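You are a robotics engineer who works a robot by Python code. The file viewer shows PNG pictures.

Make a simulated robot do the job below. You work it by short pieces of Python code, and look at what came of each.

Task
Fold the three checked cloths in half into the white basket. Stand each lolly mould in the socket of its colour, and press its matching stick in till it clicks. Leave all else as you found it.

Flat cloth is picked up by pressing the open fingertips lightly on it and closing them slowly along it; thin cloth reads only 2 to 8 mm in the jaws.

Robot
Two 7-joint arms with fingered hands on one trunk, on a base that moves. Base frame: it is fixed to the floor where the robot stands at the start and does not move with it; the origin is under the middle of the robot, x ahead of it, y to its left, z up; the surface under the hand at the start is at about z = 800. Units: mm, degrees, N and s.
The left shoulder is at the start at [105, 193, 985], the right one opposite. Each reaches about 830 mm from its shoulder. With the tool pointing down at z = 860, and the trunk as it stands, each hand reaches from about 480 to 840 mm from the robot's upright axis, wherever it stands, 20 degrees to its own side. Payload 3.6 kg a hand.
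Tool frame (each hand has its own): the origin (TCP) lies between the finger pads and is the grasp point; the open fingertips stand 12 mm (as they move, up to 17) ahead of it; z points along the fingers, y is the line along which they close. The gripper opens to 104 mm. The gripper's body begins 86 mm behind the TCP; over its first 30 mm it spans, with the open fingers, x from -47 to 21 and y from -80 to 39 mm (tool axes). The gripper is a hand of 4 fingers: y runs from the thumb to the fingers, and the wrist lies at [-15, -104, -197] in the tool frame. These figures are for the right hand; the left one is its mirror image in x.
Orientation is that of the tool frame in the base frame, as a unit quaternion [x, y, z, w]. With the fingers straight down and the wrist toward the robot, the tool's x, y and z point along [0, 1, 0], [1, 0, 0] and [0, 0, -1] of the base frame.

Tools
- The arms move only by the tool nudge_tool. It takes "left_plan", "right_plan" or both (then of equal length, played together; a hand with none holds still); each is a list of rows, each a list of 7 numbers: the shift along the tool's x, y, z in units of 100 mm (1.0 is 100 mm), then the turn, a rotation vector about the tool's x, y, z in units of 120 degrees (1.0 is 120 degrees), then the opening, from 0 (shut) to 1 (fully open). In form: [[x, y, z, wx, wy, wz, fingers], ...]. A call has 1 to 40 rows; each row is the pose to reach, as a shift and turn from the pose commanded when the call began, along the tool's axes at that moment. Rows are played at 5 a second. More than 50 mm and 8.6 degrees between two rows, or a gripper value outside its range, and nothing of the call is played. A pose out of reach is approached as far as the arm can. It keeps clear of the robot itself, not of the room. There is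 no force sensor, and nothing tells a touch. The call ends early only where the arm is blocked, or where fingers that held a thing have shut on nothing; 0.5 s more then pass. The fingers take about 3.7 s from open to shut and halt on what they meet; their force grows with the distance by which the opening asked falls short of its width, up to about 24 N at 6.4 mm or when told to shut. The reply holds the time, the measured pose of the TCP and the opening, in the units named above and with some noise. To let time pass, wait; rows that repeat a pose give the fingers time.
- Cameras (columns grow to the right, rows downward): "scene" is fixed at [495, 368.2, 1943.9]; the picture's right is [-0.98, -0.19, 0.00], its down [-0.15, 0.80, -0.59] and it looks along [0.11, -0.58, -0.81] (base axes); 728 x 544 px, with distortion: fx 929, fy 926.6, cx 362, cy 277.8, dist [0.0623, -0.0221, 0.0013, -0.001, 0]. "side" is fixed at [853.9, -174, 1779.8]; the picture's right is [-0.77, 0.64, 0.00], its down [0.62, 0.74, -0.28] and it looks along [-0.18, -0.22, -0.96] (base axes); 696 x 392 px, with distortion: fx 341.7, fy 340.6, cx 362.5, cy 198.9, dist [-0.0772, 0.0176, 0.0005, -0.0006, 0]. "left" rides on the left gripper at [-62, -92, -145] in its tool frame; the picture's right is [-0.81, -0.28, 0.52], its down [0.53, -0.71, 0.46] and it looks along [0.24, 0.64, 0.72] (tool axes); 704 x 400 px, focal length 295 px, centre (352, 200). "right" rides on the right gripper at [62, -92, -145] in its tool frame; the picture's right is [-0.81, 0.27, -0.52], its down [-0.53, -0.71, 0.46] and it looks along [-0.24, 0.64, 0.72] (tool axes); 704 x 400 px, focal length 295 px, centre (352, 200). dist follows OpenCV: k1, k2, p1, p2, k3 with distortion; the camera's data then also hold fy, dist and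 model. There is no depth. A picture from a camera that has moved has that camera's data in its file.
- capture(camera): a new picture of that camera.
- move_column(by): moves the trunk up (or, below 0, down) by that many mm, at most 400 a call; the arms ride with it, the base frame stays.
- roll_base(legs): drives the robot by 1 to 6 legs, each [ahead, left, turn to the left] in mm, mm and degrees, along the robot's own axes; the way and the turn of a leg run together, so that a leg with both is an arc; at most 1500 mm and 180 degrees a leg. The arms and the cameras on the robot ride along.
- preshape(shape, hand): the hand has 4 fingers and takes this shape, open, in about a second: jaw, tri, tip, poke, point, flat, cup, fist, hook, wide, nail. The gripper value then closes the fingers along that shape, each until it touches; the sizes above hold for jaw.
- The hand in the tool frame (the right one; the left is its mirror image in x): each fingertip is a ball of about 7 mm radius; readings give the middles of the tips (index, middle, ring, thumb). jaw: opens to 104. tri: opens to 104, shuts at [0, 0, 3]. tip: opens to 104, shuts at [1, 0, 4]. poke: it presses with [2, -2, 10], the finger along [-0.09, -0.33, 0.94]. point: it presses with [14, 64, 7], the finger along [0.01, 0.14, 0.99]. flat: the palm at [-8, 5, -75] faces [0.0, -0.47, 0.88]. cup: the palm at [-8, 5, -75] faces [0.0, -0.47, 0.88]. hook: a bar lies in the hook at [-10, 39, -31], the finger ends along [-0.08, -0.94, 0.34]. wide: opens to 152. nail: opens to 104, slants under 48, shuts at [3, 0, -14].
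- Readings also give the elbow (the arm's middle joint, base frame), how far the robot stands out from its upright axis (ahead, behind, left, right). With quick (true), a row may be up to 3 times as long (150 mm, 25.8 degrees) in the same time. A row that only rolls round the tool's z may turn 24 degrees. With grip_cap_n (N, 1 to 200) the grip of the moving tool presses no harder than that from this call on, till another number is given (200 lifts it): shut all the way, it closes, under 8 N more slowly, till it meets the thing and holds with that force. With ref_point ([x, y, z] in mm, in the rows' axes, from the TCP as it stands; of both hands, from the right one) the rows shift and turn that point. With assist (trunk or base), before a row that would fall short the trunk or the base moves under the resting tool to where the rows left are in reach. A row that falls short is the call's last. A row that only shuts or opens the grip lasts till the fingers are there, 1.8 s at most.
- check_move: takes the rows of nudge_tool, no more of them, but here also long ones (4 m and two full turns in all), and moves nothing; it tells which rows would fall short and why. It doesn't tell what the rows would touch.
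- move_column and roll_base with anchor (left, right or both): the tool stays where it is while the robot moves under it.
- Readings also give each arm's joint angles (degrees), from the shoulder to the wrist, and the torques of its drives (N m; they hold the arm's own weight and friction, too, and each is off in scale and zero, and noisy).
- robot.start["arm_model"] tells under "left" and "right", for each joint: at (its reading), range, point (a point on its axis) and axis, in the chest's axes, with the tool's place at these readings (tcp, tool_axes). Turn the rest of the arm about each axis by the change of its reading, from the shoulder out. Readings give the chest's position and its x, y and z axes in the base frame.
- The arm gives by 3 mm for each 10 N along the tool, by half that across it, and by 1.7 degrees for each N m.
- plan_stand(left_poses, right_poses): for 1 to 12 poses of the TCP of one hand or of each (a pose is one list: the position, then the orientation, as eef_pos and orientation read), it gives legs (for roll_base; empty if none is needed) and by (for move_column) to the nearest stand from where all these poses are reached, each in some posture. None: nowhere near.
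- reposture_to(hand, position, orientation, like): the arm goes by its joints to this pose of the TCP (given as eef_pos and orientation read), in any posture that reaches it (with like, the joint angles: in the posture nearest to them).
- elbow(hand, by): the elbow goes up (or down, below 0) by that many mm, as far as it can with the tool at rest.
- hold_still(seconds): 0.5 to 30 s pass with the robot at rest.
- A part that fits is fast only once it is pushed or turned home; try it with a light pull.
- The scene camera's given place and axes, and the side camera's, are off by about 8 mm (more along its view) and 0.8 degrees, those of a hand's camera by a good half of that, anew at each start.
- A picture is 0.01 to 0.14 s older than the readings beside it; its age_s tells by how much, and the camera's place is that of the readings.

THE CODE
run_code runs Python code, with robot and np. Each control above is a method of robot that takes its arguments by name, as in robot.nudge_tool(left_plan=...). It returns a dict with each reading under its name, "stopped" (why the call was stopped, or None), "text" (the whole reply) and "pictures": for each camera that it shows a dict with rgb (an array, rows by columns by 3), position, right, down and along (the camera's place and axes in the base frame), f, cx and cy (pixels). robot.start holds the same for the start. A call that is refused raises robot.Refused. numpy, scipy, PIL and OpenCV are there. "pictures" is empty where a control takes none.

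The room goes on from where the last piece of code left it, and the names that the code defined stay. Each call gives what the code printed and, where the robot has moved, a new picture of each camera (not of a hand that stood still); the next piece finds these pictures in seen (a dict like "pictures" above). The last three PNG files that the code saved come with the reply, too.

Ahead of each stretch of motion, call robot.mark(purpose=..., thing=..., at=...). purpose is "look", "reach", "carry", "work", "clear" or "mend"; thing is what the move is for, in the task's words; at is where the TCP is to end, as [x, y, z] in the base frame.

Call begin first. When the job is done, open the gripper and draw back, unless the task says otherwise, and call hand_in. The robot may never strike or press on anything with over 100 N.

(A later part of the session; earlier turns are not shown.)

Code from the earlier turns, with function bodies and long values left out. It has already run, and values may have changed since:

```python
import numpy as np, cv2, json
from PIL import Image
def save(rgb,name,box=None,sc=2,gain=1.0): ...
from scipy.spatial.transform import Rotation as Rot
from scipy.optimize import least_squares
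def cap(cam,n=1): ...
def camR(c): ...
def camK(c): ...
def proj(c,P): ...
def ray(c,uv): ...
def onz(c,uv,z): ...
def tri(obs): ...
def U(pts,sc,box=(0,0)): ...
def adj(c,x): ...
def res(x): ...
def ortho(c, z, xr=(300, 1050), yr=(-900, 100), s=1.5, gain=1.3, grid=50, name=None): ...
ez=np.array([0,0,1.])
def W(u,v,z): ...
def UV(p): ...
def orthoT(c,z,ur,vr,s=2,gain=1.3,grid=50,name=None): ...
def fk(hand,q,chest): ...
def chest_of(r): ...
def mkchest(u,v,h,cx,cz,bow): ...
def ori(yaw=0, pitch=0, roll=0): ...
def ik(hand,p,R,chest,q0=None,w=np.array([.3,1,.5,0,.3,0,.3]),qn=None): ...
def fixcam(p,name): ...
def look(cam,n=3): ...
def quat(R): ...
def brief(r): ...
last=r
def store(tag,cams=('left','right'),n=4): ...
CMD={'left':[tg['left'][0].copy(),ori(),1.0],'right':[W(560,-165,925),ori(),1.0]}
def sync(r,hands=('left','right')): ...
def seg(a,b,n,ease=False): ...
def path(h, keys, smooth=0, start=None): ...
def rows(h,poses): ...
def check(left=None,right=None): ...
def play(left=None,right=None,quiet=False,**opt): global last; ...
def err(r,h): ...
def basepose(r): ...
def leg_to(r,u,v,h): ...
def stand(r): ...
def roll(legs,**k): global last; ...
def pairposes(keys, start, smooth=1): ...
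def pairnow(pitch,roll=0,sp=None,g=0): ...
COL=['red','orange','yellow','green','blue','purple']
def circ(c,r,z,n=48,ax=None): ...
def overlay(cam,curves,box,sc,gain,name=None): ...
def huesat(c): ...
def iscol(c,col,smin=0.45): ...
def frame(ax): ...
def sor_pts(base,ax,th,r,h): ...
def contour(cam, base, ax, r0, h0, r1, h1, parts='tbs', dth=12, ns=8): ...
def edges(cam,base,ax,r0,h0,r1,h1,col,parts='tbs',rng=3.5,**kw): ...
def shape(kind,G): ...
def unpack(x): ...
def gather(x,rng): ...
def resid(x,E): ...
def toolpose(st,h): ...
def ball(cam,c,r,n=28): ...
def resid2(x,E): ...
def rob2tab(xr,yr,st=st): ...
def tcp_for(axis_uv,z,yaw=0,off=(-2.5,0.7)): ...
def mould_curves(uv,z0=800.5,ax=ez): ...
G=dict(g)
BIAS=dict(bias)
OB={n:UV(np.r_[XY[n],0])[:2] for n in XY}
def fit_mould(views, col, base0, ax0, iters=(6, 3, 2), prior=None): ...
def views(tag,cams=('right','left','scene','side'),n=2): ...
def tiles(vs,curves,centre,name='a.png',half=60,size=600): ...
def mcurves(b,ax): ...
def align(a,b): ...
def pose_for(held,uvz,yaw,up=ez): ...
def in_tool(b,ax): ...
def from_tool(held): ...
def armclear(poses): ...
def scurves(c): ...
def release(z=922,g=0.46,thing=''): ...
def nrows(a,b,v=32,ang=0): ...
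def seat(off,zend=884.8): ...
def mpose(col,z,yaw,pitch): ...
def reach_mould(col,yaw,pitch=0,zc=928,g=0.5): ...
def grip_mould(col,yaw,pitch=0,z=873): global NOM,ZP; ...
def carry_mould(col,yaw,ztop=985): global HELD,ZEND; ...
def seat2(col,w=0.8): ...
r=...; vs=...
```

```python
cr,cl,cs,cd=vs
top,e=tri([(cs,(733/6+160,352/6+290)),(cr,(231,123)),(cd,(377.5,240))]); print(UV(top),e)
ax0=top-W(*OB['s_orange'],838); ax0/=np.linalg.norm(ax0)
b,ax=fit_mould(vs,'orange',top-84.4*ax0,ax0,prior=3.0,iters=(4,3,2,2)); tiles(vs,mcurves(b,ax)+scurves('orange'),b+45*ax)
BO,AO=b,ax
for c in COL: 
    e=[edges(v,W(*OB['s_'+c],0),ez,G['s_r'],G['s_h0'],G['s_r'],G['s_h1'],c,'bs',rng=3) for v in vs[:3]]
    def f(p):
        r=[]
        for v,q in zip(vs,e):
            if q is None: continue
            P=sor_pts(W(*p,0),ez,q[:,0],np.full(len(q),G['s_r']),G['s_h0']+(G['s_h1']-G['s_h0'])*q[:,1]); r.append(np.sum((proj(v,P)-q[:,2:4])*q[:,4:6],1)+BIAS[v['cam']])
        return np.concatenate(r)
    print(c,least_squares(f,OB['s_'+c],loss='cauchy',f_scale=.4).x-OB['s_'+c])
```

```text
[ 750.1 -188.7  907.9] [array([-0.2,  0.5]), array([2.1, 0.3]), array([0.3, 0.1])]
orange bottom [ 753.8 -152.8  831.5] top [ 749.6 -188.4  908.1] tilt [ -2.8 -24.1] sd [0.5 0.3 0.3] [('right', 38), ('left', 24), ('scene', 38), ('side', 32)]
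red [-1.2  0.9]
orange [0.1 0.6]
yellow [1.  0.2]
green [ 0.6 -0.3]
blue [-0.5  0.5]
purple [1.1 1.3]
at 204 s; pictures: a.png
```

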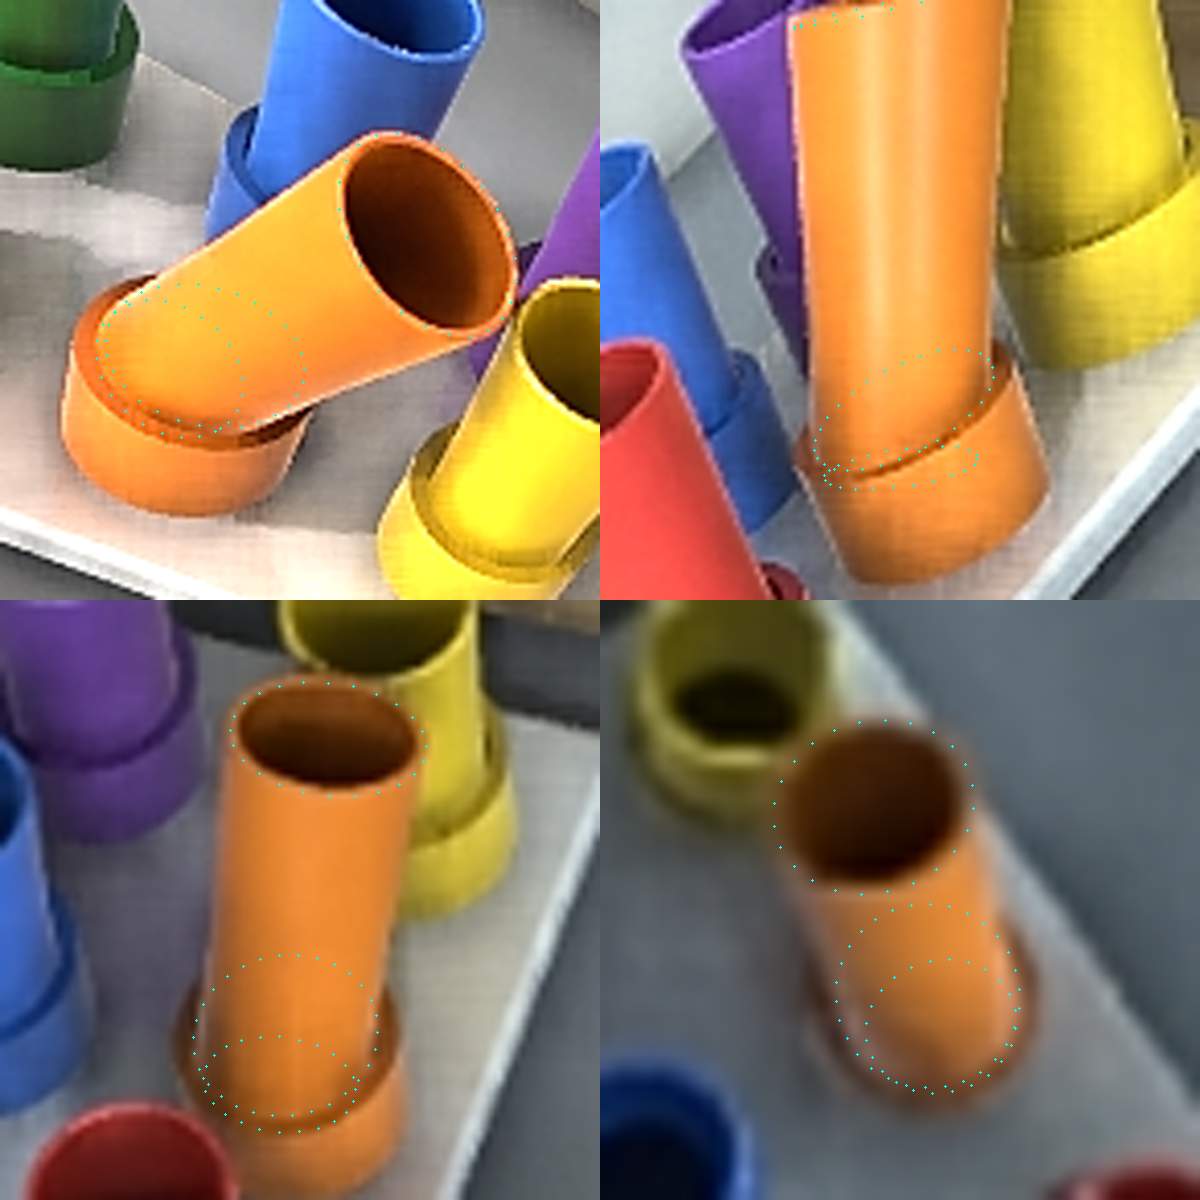

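```python
Rg=align(ez,AO)@ori(0); pg=BO+AO*72.0-Rg@np.array([-3.0,1.0,0])
robot.mark(purpose='mend',thing='orange lolly mould',at=pg.round().tolist())
print(UV(pg))
P=path('right',[(tuple(UV(pg+AO*52)),Rg,0.49,5),(tuple(UV(pg+AO*25)),None,None,2),(tuple(UV(pg)),None,None,3)],smooth=1)
print(check(right=P)[:60],armclear(P))
r=play(right=P); err(r,'right')
vs=views('orange_re',n=2); b,ax=fit_mould(vs,'orange',BO,AO,prior=2.0,iters=(3,2)); tiles(vs,mcurves(b,ax),b+65*ax); in_tool(b,ax);
```

```text
[ 749.2 -180.4  897.9]
every row is in reach
right fingertips at the last pose, as  [211, 179, 151, 135, 135]
right joints allow a turn about the tool's z of: [130.0, -40.0]
left uvz [640.4  79.  906.3] open 51.4 elbow [ 317.  347. 1156.] q [ 93.  84. -88. 131.  40. -35.  46.]
right uvz [ 748.4 -180.1  897.8] open 50.4 elbow [ 467. -505. 1010.] q [ 74.  35. -57. 108.  34. -65.  70.]
t 206.4 base [174.8, -171.0, -5.5] chest [224.6, -175.1, 1189.5] out [620.0, 260.0, 560.0, 430.0]
right dev [-0.8  0.4 -0.1] rot [0.1 0.2 0. ] tq [14.2, 2.23, 6.58, 3.83, -0.37, 0.72, -0.04] tips [[5.9, 32.4, 3.4], [-10.2, 31.7, 3.6], [-27.8, 32.9, 0.1], [-0.7, -32.6, 3.1]] open 50.4
orange bottom [ 751.5 -151.3  832.6] top [ 749.7 -187.8  908.8] tilt [ -1.2 -24.8] sd [0.5 0.4 0.4] [('right', 18), ('left', 22), ('scene', 39), ('side', 38)]
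in tool [-1.5 -0.2 71.3] [-0.6  1.4]
at 206 s; pictures: scene, right, side, a.png
```

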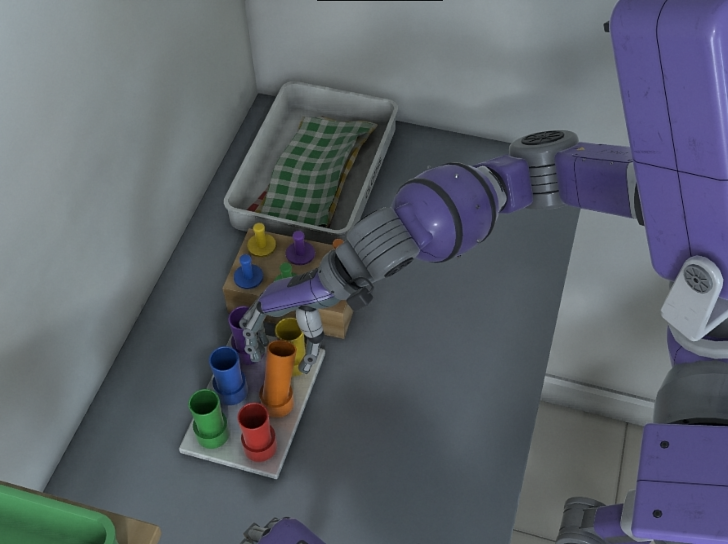

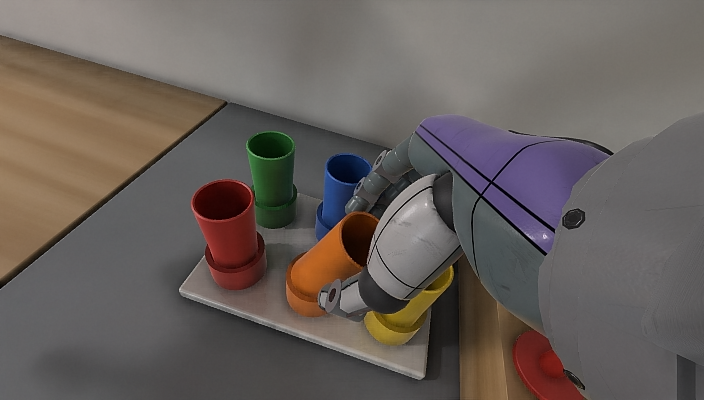

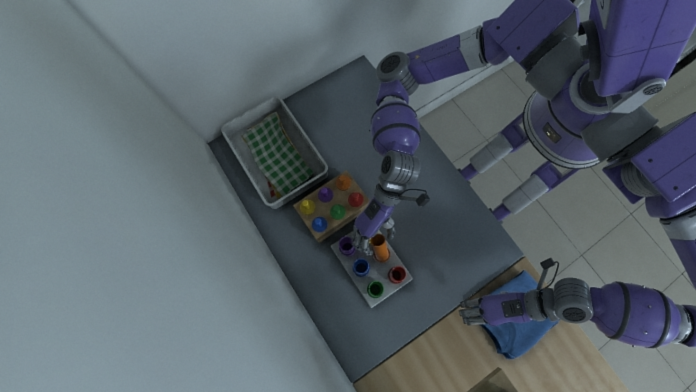

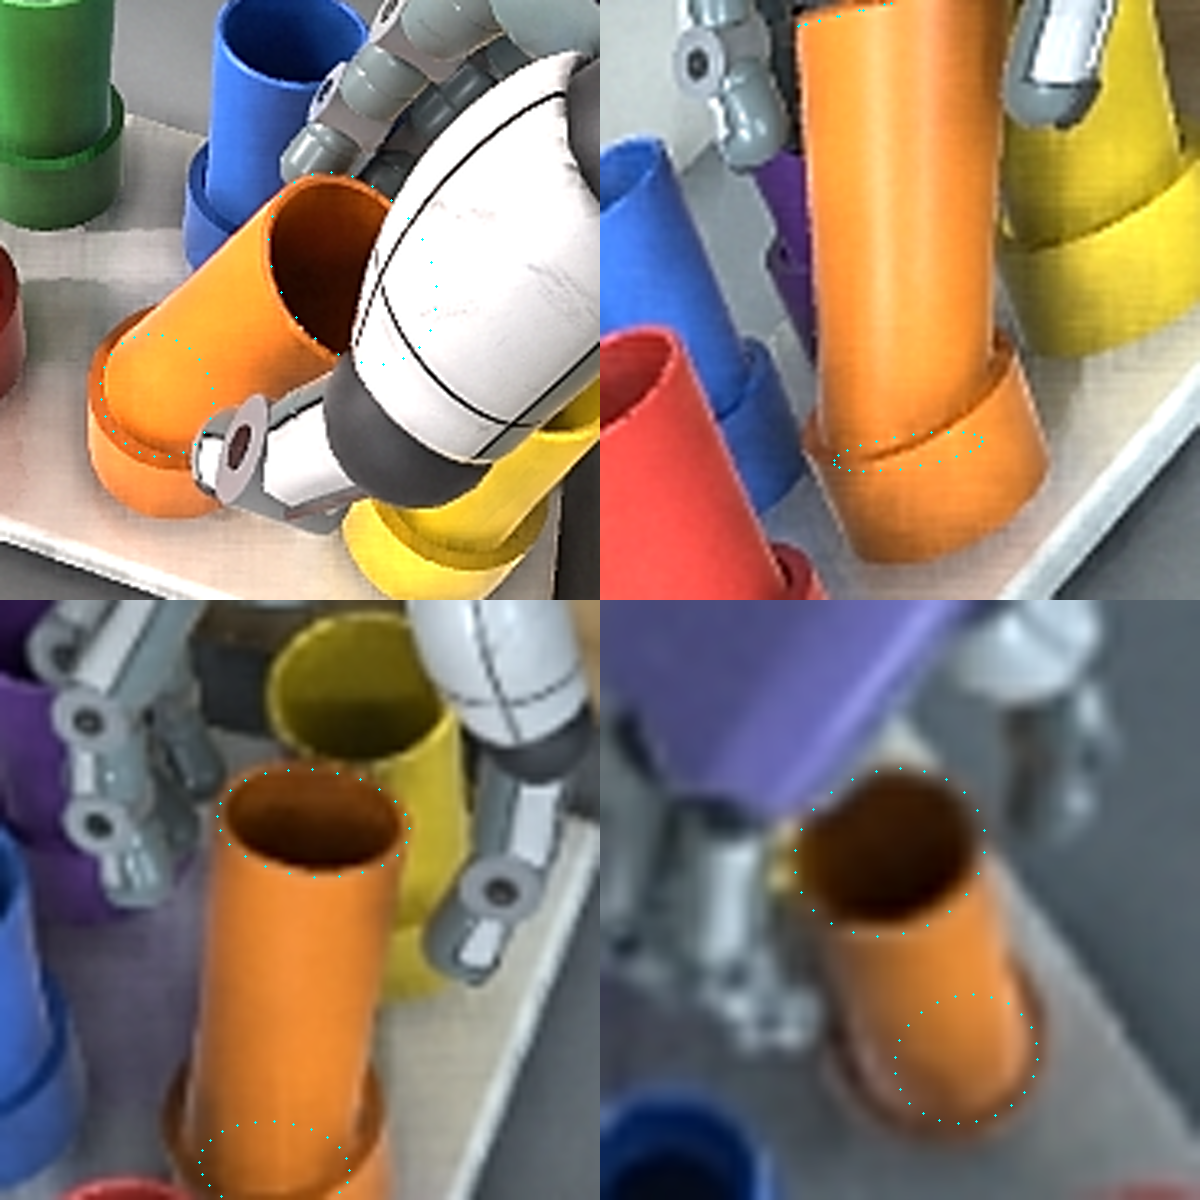

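```python
V=views('m0')
b,ax=fit_mould(V,'orange',BO,AO)
in_tool(b,ax)
tiles(V,mcurves(b,ax)+scurves('orange'),W(753,-165,865),'a.png',half=75)
Image.fromarray(V[0]['rgb']).save('b.png')
print(last['text'])
```

```text
orange bottom [ 751.7 -151.4  832.3] top [ 749.7 -187.7  908.6] tilt [ -1.4 -24.6] sd [0.5 0.4 0.3] [('right', 18), ('left', 21), ('scene', 37), ('side', 39)]
in tool [-1.8 -0.  71.5] [-0.4  1.3]
Traceback (most recent call last):
  File "code77", line 5, in <module>
    Image.fromarray(V[0]['rgb']).save('b.png')
    ~~~~~~~~~~~~~~~^^^^^^^^^^^^^
TypeError: Cannot handle this data type: (1, 1, 3), <f8
at 206 s; pictures: a.png
```

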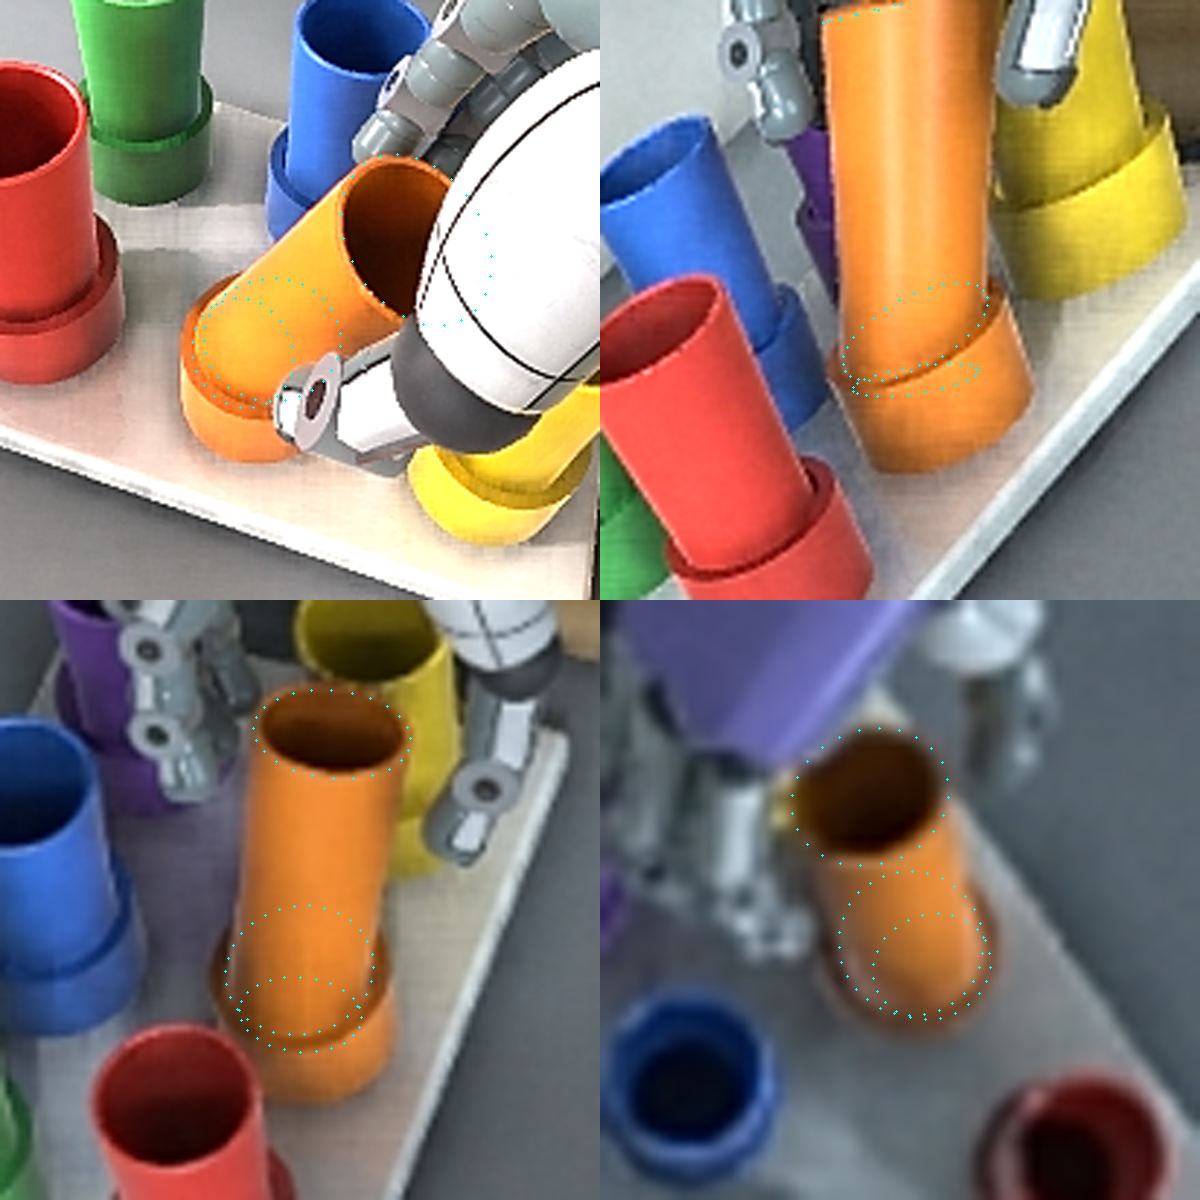

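```python
BO,AO=b,ax
robot.mark(purpose='mend',thing='orange lolly mould',at=CMD['right'][0].round().tolist())
r=play(right=path('right',[(None,None,0.25,1),(None,None,0.25,1)]),quiet=True,grip_cap_n=8)
err(r,'right'); print(r['stopped'])
V=views('m1')
b,ax=fit_mould(V,'orange',BO,AO)
held=in_tool(b,ax)
tiles(V,mcurves(b,ax)+scurves('orange'),W(753,-165,865),'a.png',half=75)
```

```text
right dev [-0.7  0.6 -0.1] rot [0.1 0.2 0. ] tq [14.64, 1.73, 6.4, 3.68, -0.43, 0.62, -0.05] tips [[5.9, 22.4, 4.4], [-11.2, 26.3, 3.8], [-27.3, 19.4, 0.5], [0.1, -21.6, 2.9]] open 33.6
None
orange bottom [ 751.5 -151.7  832.7] top [ 751.2 -188.5  908.8] tilt [ -0.2 -25. ] sd [0.5 0.4 0.4] [('right', 19), ('left', 18), ('scene', 35), ('side', 36)]
in tool [-2.  -0.3 71. ] [-0.8  2.4]
at 208 s; pictures: scene, right, side, a.png
```

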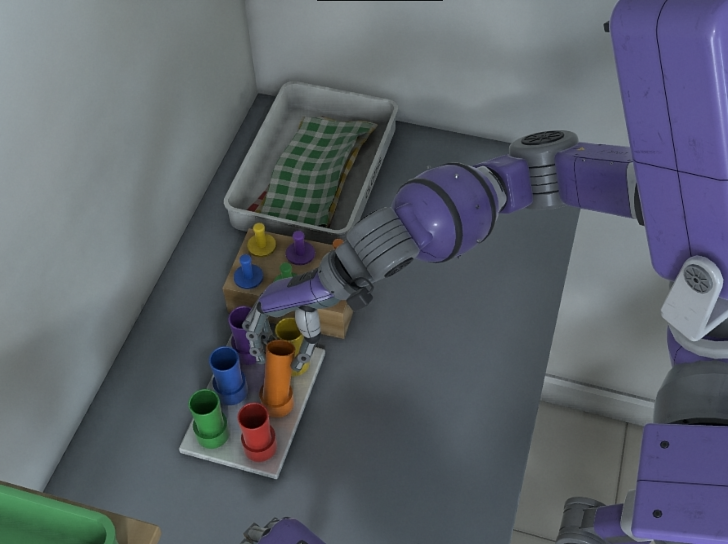

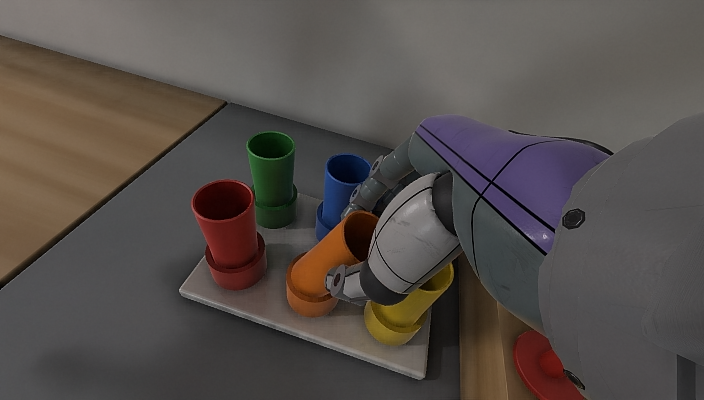

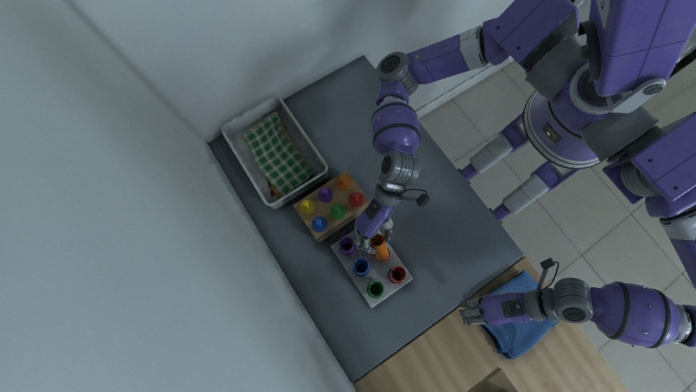

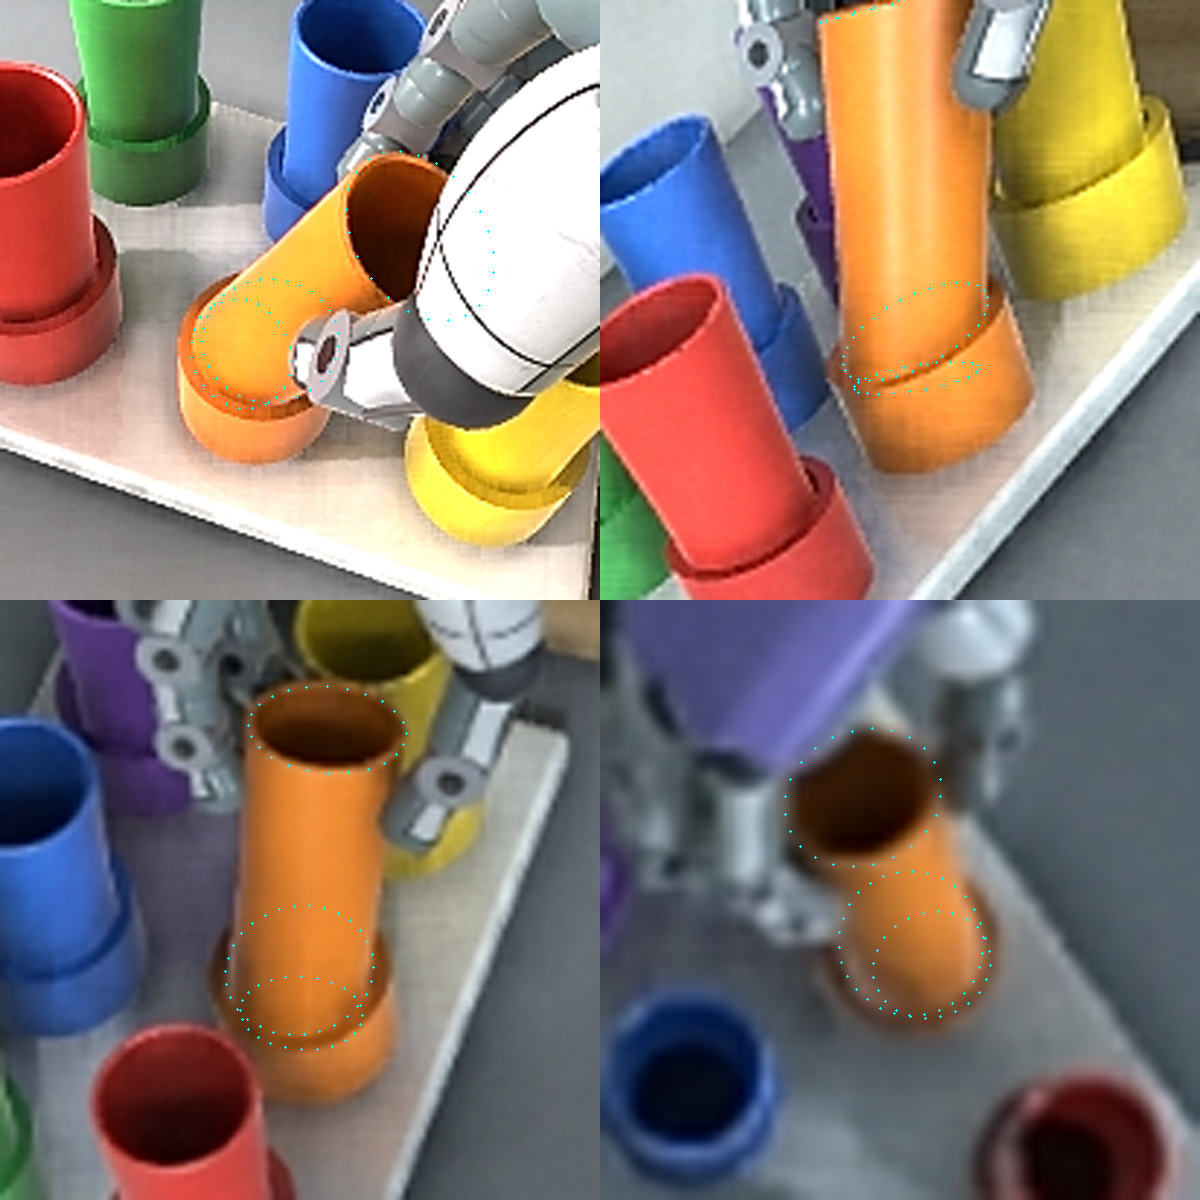

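```python
a_=np.array([np.radians(-0.6),np.radians(1.8),-1.]); a_/=np.linalg.norm(a_)
print(held[1],a_)
held=(np.array([-1.9,-0.2,71.2]),a_)
p0,R0=CMD['right'][0].copy(),CMD['right'][1].copy()
ax0=R0@held[1]; Rf=align(ax0,ez)@R0
rv=Rot.from_matrix(Rf@R0.T).as_rotvec()
b0=UV(p0+R0@held[0]); print(b0)
pl=[]
for s,bb in [(0.18,(752.0,-153.8,835.0)),(0.42,(752.8,-156.0,836)),(0.68,(753.4,-157.6,835)),(0.9,(753.7,-158.4,833)),(1,(753.7,-158.6,830)),(1,(753.7,-158.6,826))]:
    R=Rot.from_rotvec(rv*s).as_matrix()@R0
    pl.append([W(*bb)-R@held[0],R,0.25])
print([UV(q[0]) for q in pl])
robot.mark(purpose='mend',thing='orange lolly mould',at=(pl[-1][0]-12*ez).round().tolist())
r=play(right=pl,quiet=True); err(r,'right'); print(r['stopped'])
V=views('m2')
b,ax=fit_mould(V,'orange',*from_tool(held))
in_tool(b,ax)
tiles(V,mcurves(b,ax)+scurves('orange'),W(753,-160,865),'a.png',half=75)
```

```text
[-0.  0. -1.] [-0.  0. -1.]
[ 752.6 -152.2  832.6]
[array([ 748.9, -176.7,  902.4]), array([ 750. , -171.6,  905.4]), array([ 750.9, -165.1,  905.8]), array([ 751.5, -158.9,  904.2]), array([ 751.6, -156. ,  901.1]), array([ 751.6, -156. ,  897.1])]
right dev [-0.8  0.6 -0.2] rot [-0.1  0.2 -0.1] tq [15.9, -0.2, 6.54, 3.16, -0.68, 0.41, -0.03] tips [[5.9, 22.4, 4.4], [-11.2, 26.3, 3.8], [-27.7, 18.6, 0.7], [0.7, -23.4, 2.7]] open 33.1
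None
orange bottom [ 754.  -160.5  826.7] top [ 754.  -158.8  911.2] tilt [-0.   1.1] sd [0.9 0.8 0.3] [('right', 15), ('left', 26), ('scene', 24)]
in tool [-4.3  1.2 70.3] [0.5 1.5]
at 209 s; pictures: scene, right, side, a.png
```

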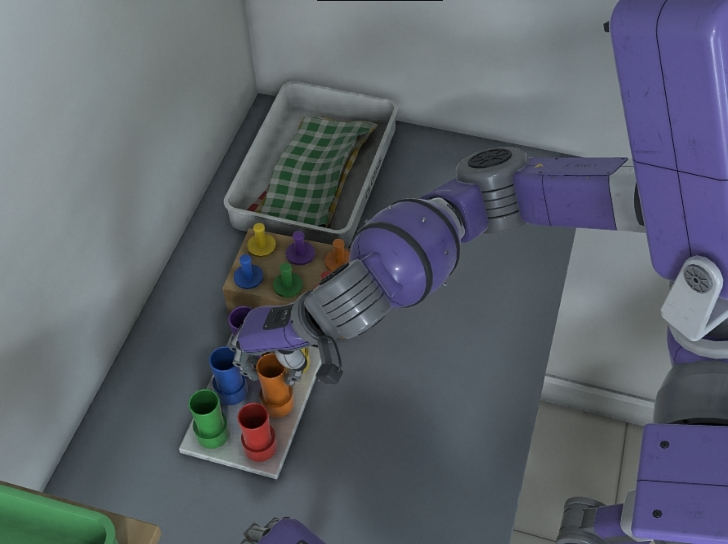

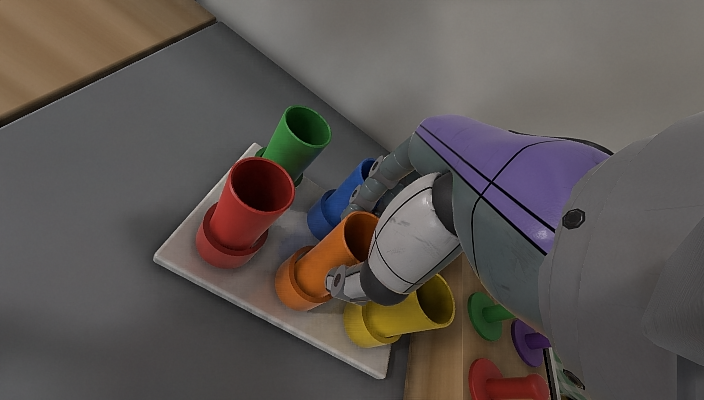

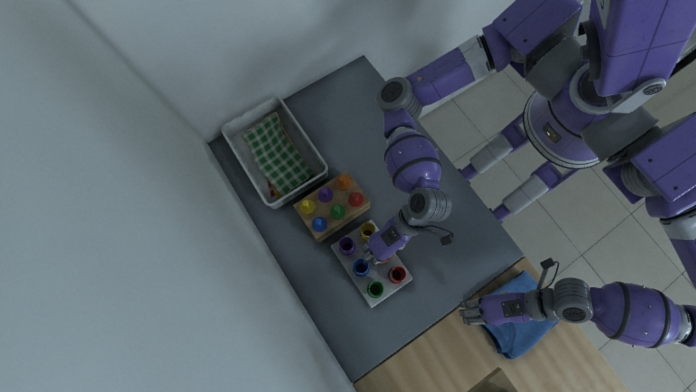

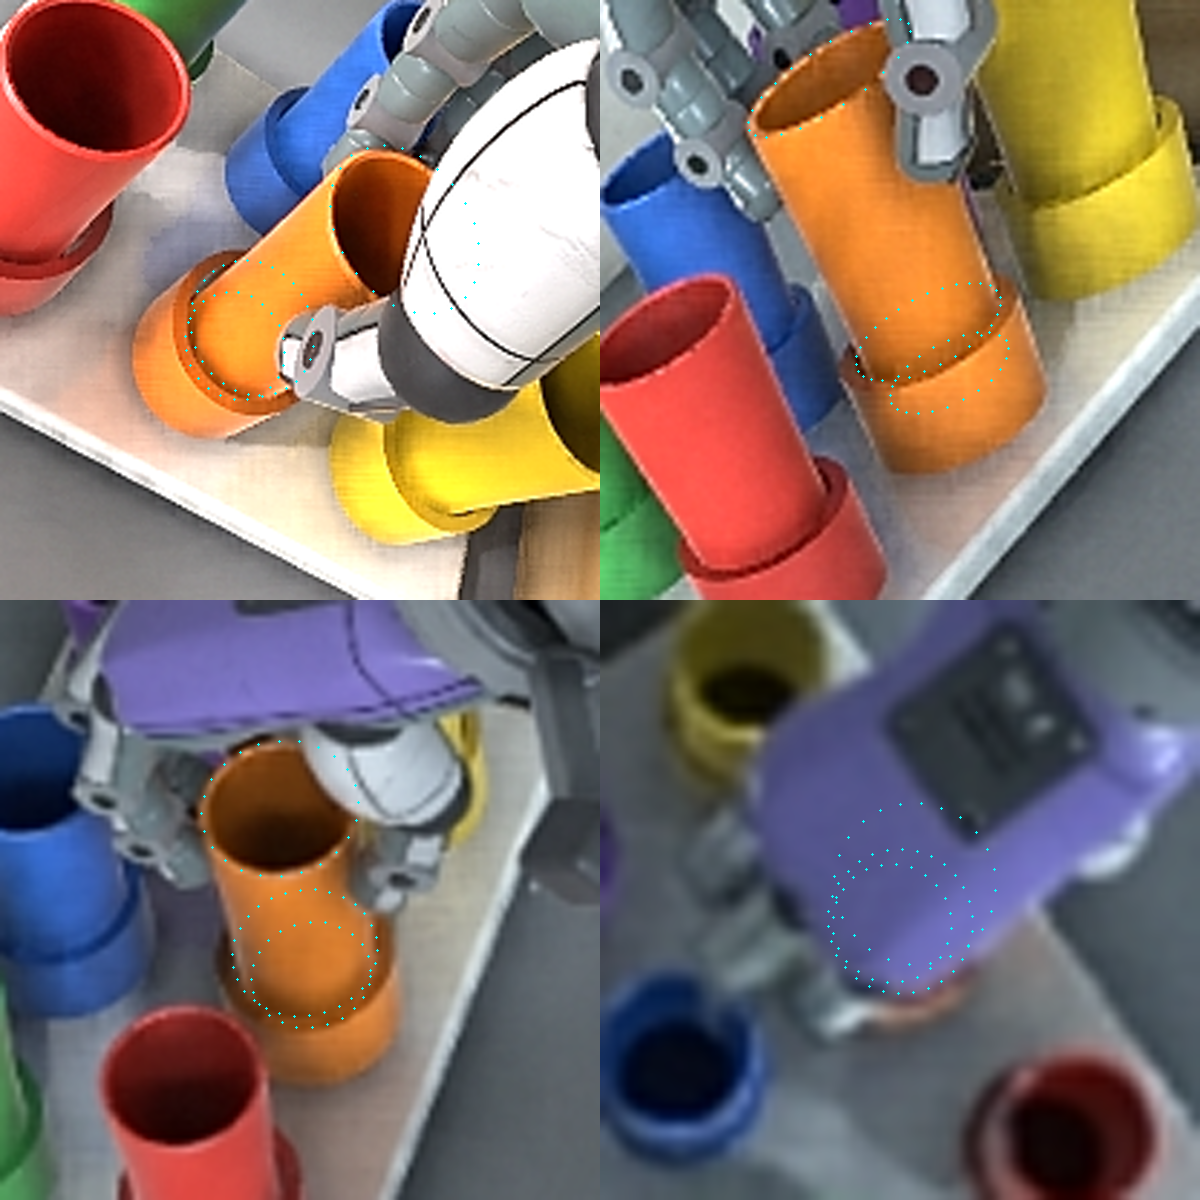

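```python
c=UV(CMD['right'][0])
r=play(right=path('right',[((c[0],c[1]+0.5,c[2]-12.6),None,None,2)]),quiet=True); err(r,'right'); print(r['stopped'])
V=views('m3')
b,ax=fit_mould(V,'orange',*from_tool(held))
in_tool(b,ax)
tiles(V,mcurves(b,ax)+scurves('orange'),W(753,-160,865),'a.png',half=75)
```

```text
right dev [-0.9  0.1  0.3] rot [ 0.   0.2 -0.1] tq [15.61, -0.41, 6.05, 3.04, -0.55, 0.24, -0.02] tips [[5.9, 22.4, 4.4], [-11.2, 26.3, 3.8], [-27.7, 18.6, 0.7], [0.7, -23.4, 2.7]] open 33.1
None
orange bottom [ 744.8 -154.1  813.8] top [ 755.8 -160.4  897.4] tilt [ 7.4 -4.3] sd [0.3 0.4 0.4] [('right', 25), ('left', 29), ('scene', 29)]
in tool [ 1.9 -8.  70.7] [-4.9  9. ]
at 210 s; pictures: scene, right, side, a.png
```

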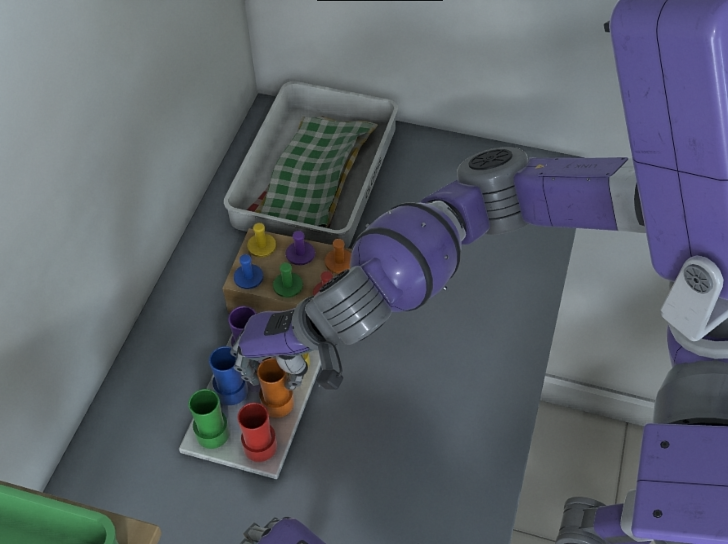

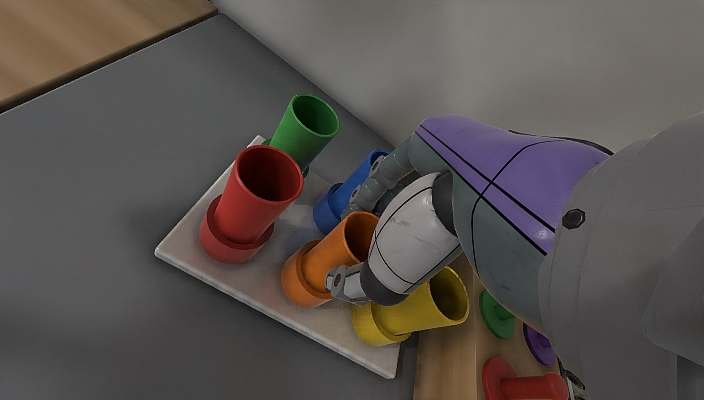

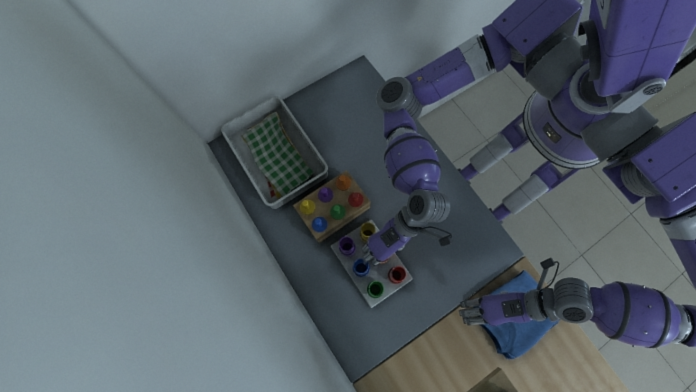

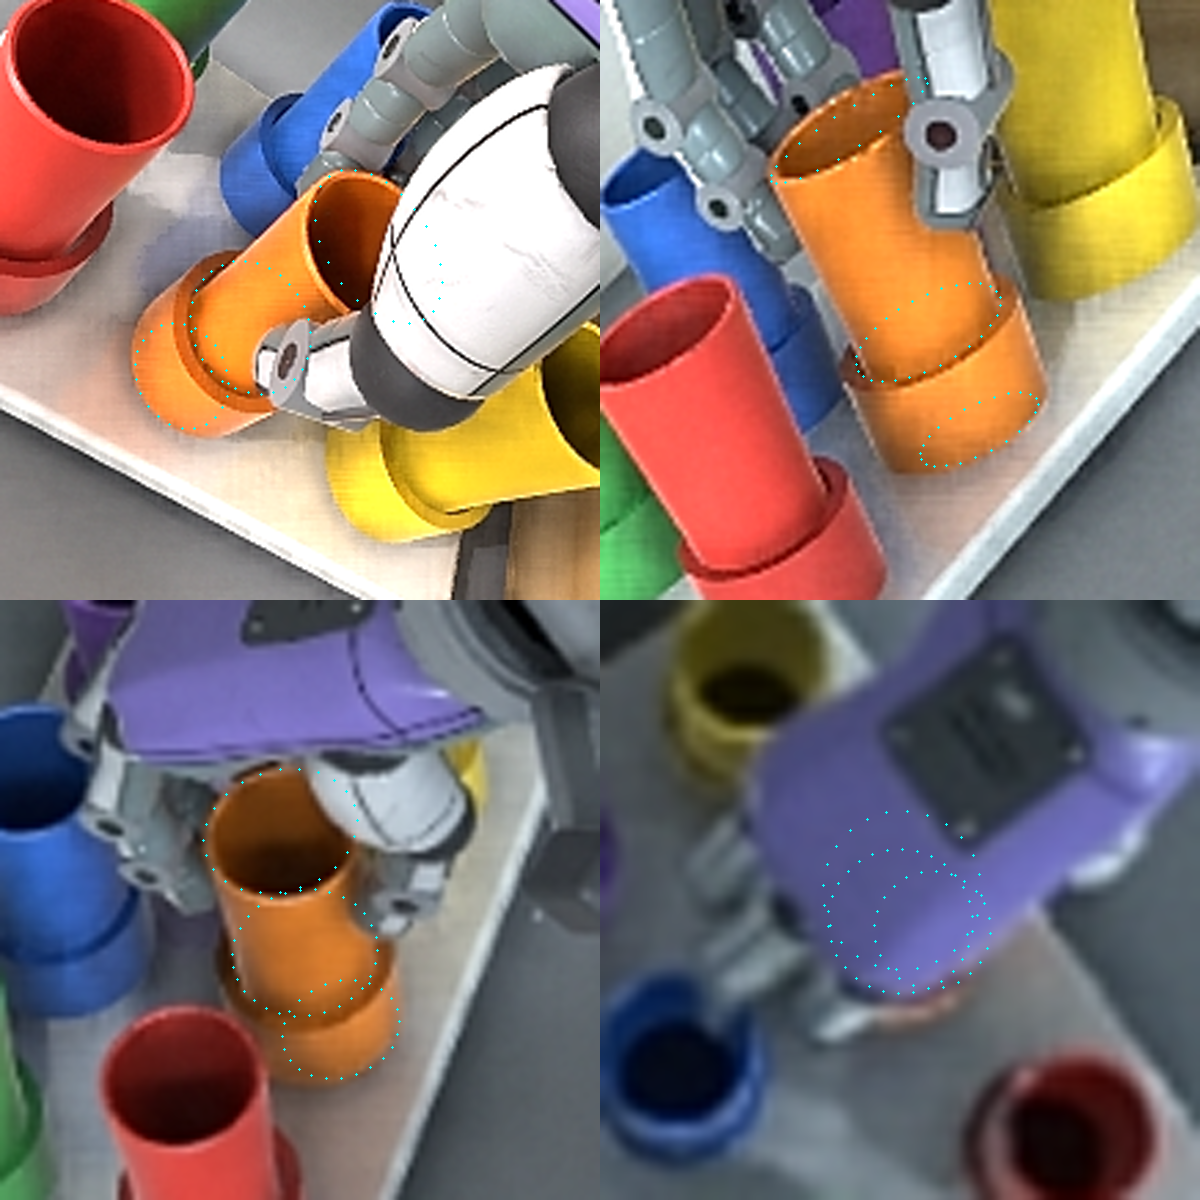

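```python
def tilepix(cam,centre,half,xy,size=600):
    d=(centre-cam['position'])@camR(cam)[2]
    u=proj(cam,centre)[0]; hp=int(np.clip(half*cam['f']/d,20,150)); Hh,Ww=cam['rgb'].shape[:2]
    b0=int(np.clip(u[0]-hp,0,Ww-2*hp)); b1=int(np.clip(u[1]-hp,0,Hh-2*hp)); s=size/(2*hp)
    return np.array([b0+(xy[0]%size+.5)/s-.5,b1+(xy[1]%size+.5)/s-.5])
cen=W(753,-160,865); p,R=toolpose(last,'right')
for nm,pts in dict(PIP=[(395,45),(653,127),(110,828)],DIP=[(335,123),(718,207),(146,877)],TIP=[(288,357),(940,135),(400,906)]).items():
    X=tri([(V[i],tilepix(V[i],cen,75,q)) for i,q in enumerate(pts)])
    X=X[0] if isinstance(X,tuple) else X
    print(nm,R.T@(X-p))
print(BIAS)
print(last['text'])
```

```text
PIP [ 16.3  39.4 -33.9]
DIP [14.1 33.1 -9.2]
TIP [  7.9 -30.7 -16.1]
{'scene': np.float64(-0.3202773089502774), 'side': np.float64(-0.4135258989292124), 'left': np.float64(-0.31627912709520506), 'right': np.float64(-0.19166131775581277)}
clock: 210.1
left_eef_pos: [644.9, 16.7, 906.4]
left_orientation: [0.864, 0.494, 0.05, 0.089]
left_opening: 51.4
left_shape: jaw
left_fingertips: [[-6.1, 32.6, 4.0], [10.7, 32.8, 4.1], [27.1, 32.8, 1.2], [-0.1, -33.8, 3.2]]
left_joint angles: [93.4, 83.5, -87.6, 131.4, 40.3, -34.7, 45.4]
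left_joint torques: [10.21, 4.46, 5.53, 1.83, -0.14, 0.32, 0.14]
left_elbow: [349.0, 315.0, 1155.9]
right_eef_pos: [732.2, -227.2, 884.8]
right_orientation: [0.738, 0.674, 0.006, 0.014]
right_opening: 33.1
right_shape: jaw
right_fingertips: [[5.9, 22.4, 4.4], [-11.2, 26.3, 3.8], [-27.7, 18.6, 0.7], [0.7, -23.4, 2.7]]
right_joint angles: [85.9, 20.5, -69.4, 99.3, 25.9, -87.9, 66.7]
right_joint torques: [15.61, -0.41, 6.05, 3.04, -0.55, 0.24, -0.02]
right_elbow: [478.0, -477.0, 1032.0]
right joints allow a turn about the tool's z of: [110.0, -140.0]
trunk travel left (down, up): [-413.0, 123.0]
robot x, y, heading: [174.8, -171.0, -5.5]
stands out: [620.0, 260.0, 560.0, 340.0]
chest position: [224.5, -175.1, 1189.4]
chest axes: [[0.8858, -0.0854, -0.4561], [0.096, 0.9954, 0.0], [0.454, -0.0438, 0.8899]]
at 210 s; pictures: none, as the robot has not moved
```

```python
def kcurves(b,ax,L=0):
    # b: centre of the disc's underside
    t=np.arange(24)*2*np.pi/24; F=lambda r,h: sor_pts(b,ax,t,np.full(24,r),np.full(24,h))
    out=[F(G['d_r'],3.26),F(G['k_r'],44.5)]
    if L: out.append(F(4.,-L))
    return out
cur=[]
for c in COL: cur+=kcurves(W(*OB['k_'+c],865.6),ez)
tiles(V,cur,W(785,-345,880),'a.png',half=110)
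HX=np.array([-2.5,0.7,0])
def kpose(uv,z,yaw):
    R=ori(yaw); p=W(uv[0],uv[1],z)-R@HX; return tuple(UV(p)),R
ks=[]
for c,y in [('red',0),('orange',0),('green',0),('blue',0),('purple',-10),('yellow',-10)]:
    ks+=[(*kpose(OB['k_'+c],882,-20),.25,1),(*kpose(OB['k_'+c],990,-20),.25,1),(*kpose(OB['s_'+c],990,y),.25,1),(*kpose(OB['s_'+c],905,y),.25,1)]
print(check(right=path('right',ks[:8]))); print(check(right=path('right',ks[8:16]))); print(check(right=path('right',ks[16:])))
print([(j['range']) for j in robot.start['arm_model']['right']['joints']] if 'joints' in robot.start['arm_model']['right'] else robot.start['arm_model']['right'])
```

```text
every row is in reach
right fingertips at the last pose, as now bent (base frame): [[757.0, -224.0, 901.0], [757.0, -241.0, 902.0], [750.0, -257.0, 904.0], [711.0, -225.0, 902.0]]
every row is in reach
right fingertips at the last pose, as now bent (base frame): [[825.0, -231.0, 900.0], [826.0, -248.0, 901.0], [818.0, -264.0, 903.0], [779.0, -232.0, 901.0]]
every row is in reach
right fingertips at the last pose, as now bent (base frame): [[751.0, -296.0, 901.0], [748.0, -313.0, 902.0], [738.0, -327.0, 904.0], [705.0, -289.0, 902.0]]
{'at': [-37.1, 81.74, 129.64, 110.94, 99.28, -104.71, 15.03], 'range': [[-66.0, 170.0], [-23.0, 147.0], [-147.0, 147.0], [2.0, 144.0], [-164.0, 164.0], [-115.0, 115.0], [-172.0, 172.0]], 'point': [[20.0, -124.6, 0.0], [20.0, -192.6, 0.0], [11.9, -285.2, -10.7], [-8.5, -504.6, -6.8], [-12.7, -509.6, 89.6], [-15.6, -460.6, 279.2], [37.6, -460.6, 265.6]], 'axis': [[0.0, -1.0, 0.0], [-0.7976, 0.0, 0.6031], [-0.0867, -0.9896, -0.1146], [-0.995, 0.0916, -0.0391], [-0.015, 0.2504, 0.968], [0.0633, -0.966, 0.2508], [0.969, -0.0006, -0.2471]], 'slides': [False, False, False, False, False, False, False], 'tcp':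 [189.2, -445.7, 190.6], 'tool_axes': [[0.0008, 1.0, 0.0004], [0.7805, -0.0009, 0.6252], [0.6252, -0.0001, -0.7805]]}
at 210 s; pictures: scene, side, a.png
```

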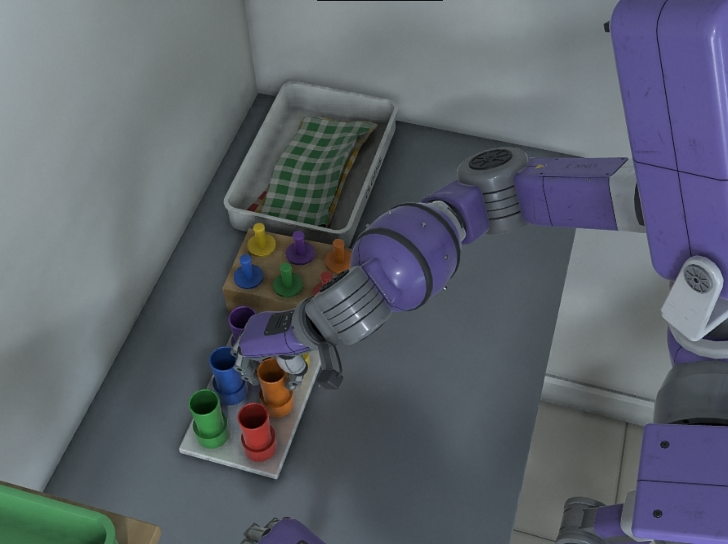

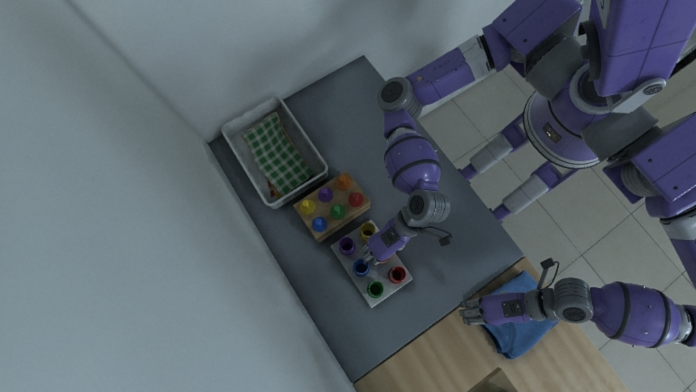

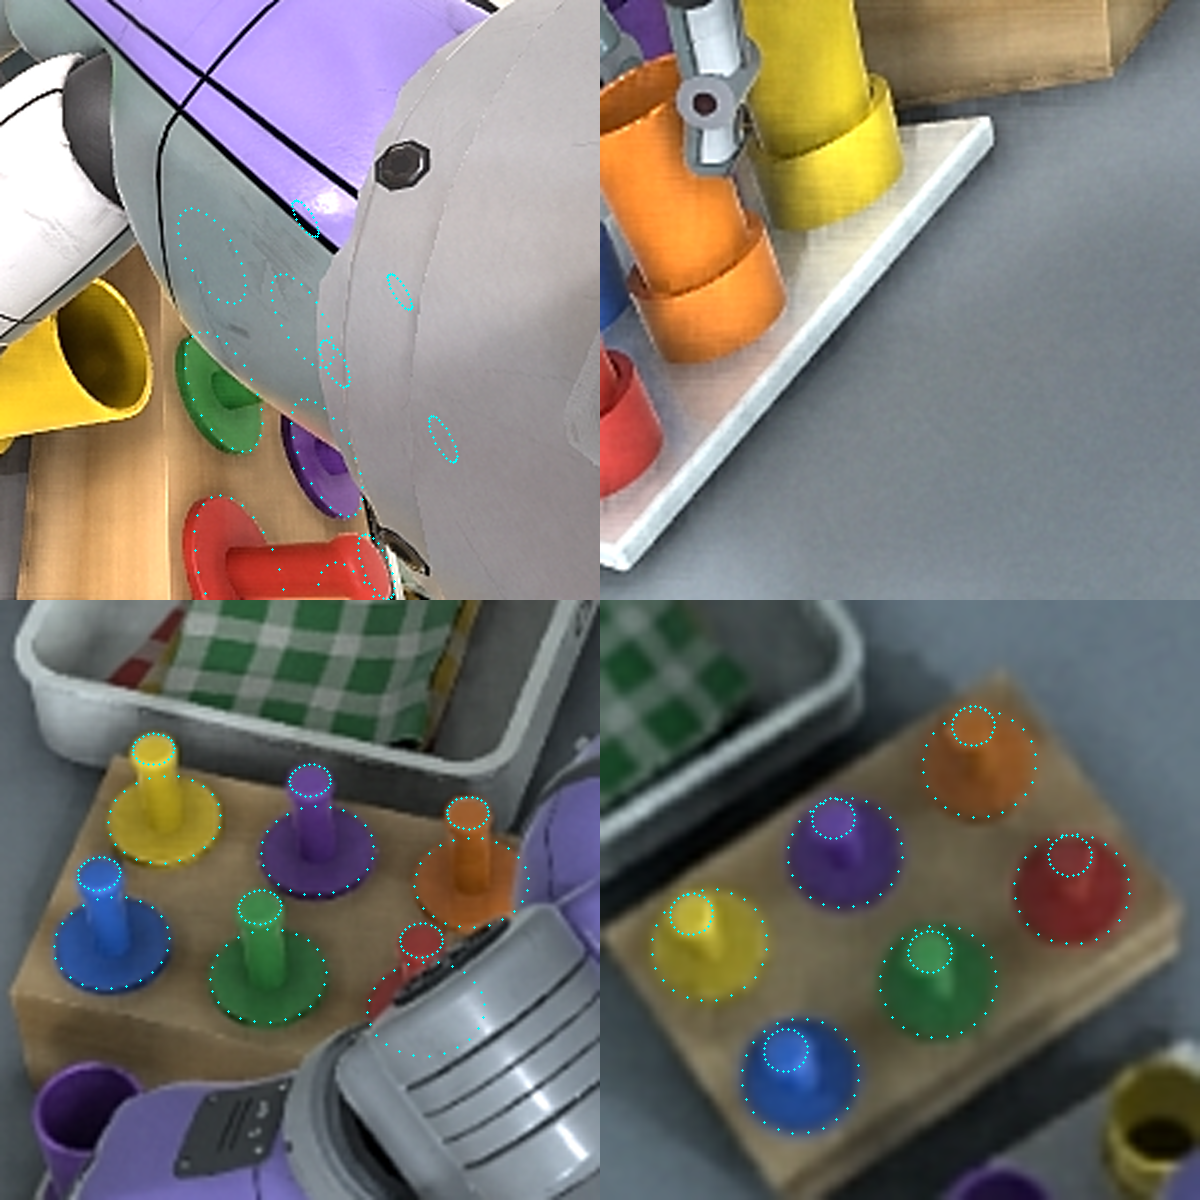

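```python
r=release(z=920,thing='orange lolly mould'); print(r['stopped'])
def reach_stick(c,yaw=-20,g=0.25,zup=944):
    p,R=kpose(OB['k_'+c],882.3,yaw); s=UV(CMD['right'][0]); p=np.array(p)
    robot.mark(purpose='reach',thing=c+' stick',at=W(*p).round().tolist())
    d=p[:2]-s[:2]; n=nrows(p[:2],s[:2],36)
    ks=[((p[0],p[1],935),R,g,n+1),((p[0],p[1],905),None,g,2),(tuple(p),None,g,2)]
    if s[2]<zup-5:
        q=s[:2]+0.15*d; R1=Rot.from_matrix(CMD['right'][1]); Rm=(Rot.from_rotvec(0.15*(Rot.from_matrix(R)*R1.inv()).as_rotvec())*R1).as_matrix()
        ks=[((q[0],q[1],zup),Rm,None,1)]+ks; ks[1]=(ks[1][0],R,g,n)
    return path('right',ks,smooth=1)
pl=reach_stick('red'); print([UV(q[0]) for q in pl])
r=play(right=pl,quiet=True); err(r,'right'); print(r['stopped'])
V=views('k0')
tiles(V,kcurves(W(*OB['k_red'],865.6),ez),W(*OB['k_red'],885),'a.png',half=60)
```

```text
None
[array([ 748.3, -180.5,  937.5]), array([ 744.8, -207.1,  942.2]), array([ 741.1, -234.6,  940.4]), array([ 737.4, -262. ,  938.6]), array([ 733.8, -289.5,  936.8]), array([ 731. , -310.1,  931.7]), array([ 730.1, -316.9,  920. ]), array([ 730.1, -316.9,  905.9]), array([ 730.1, -316.9,  893.7]), array([ 730.1, -316.9,  882.3])]
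right dev [-0.8  0.  -0.3] rot [-0.1 -0.1  0.1] tq [14.28, 2.18, 6.41, 2.91, -0.66, 0.28, -0.02] tips [[5.9, 19.9, 3.7], [-10.8, 20.1, 4.1], [-28.5, 21.1, 1.4], [-0.4, -21.3, 3.4]] open 26.2
None
at 215 s; pictures: scene, right, side, a.png
```

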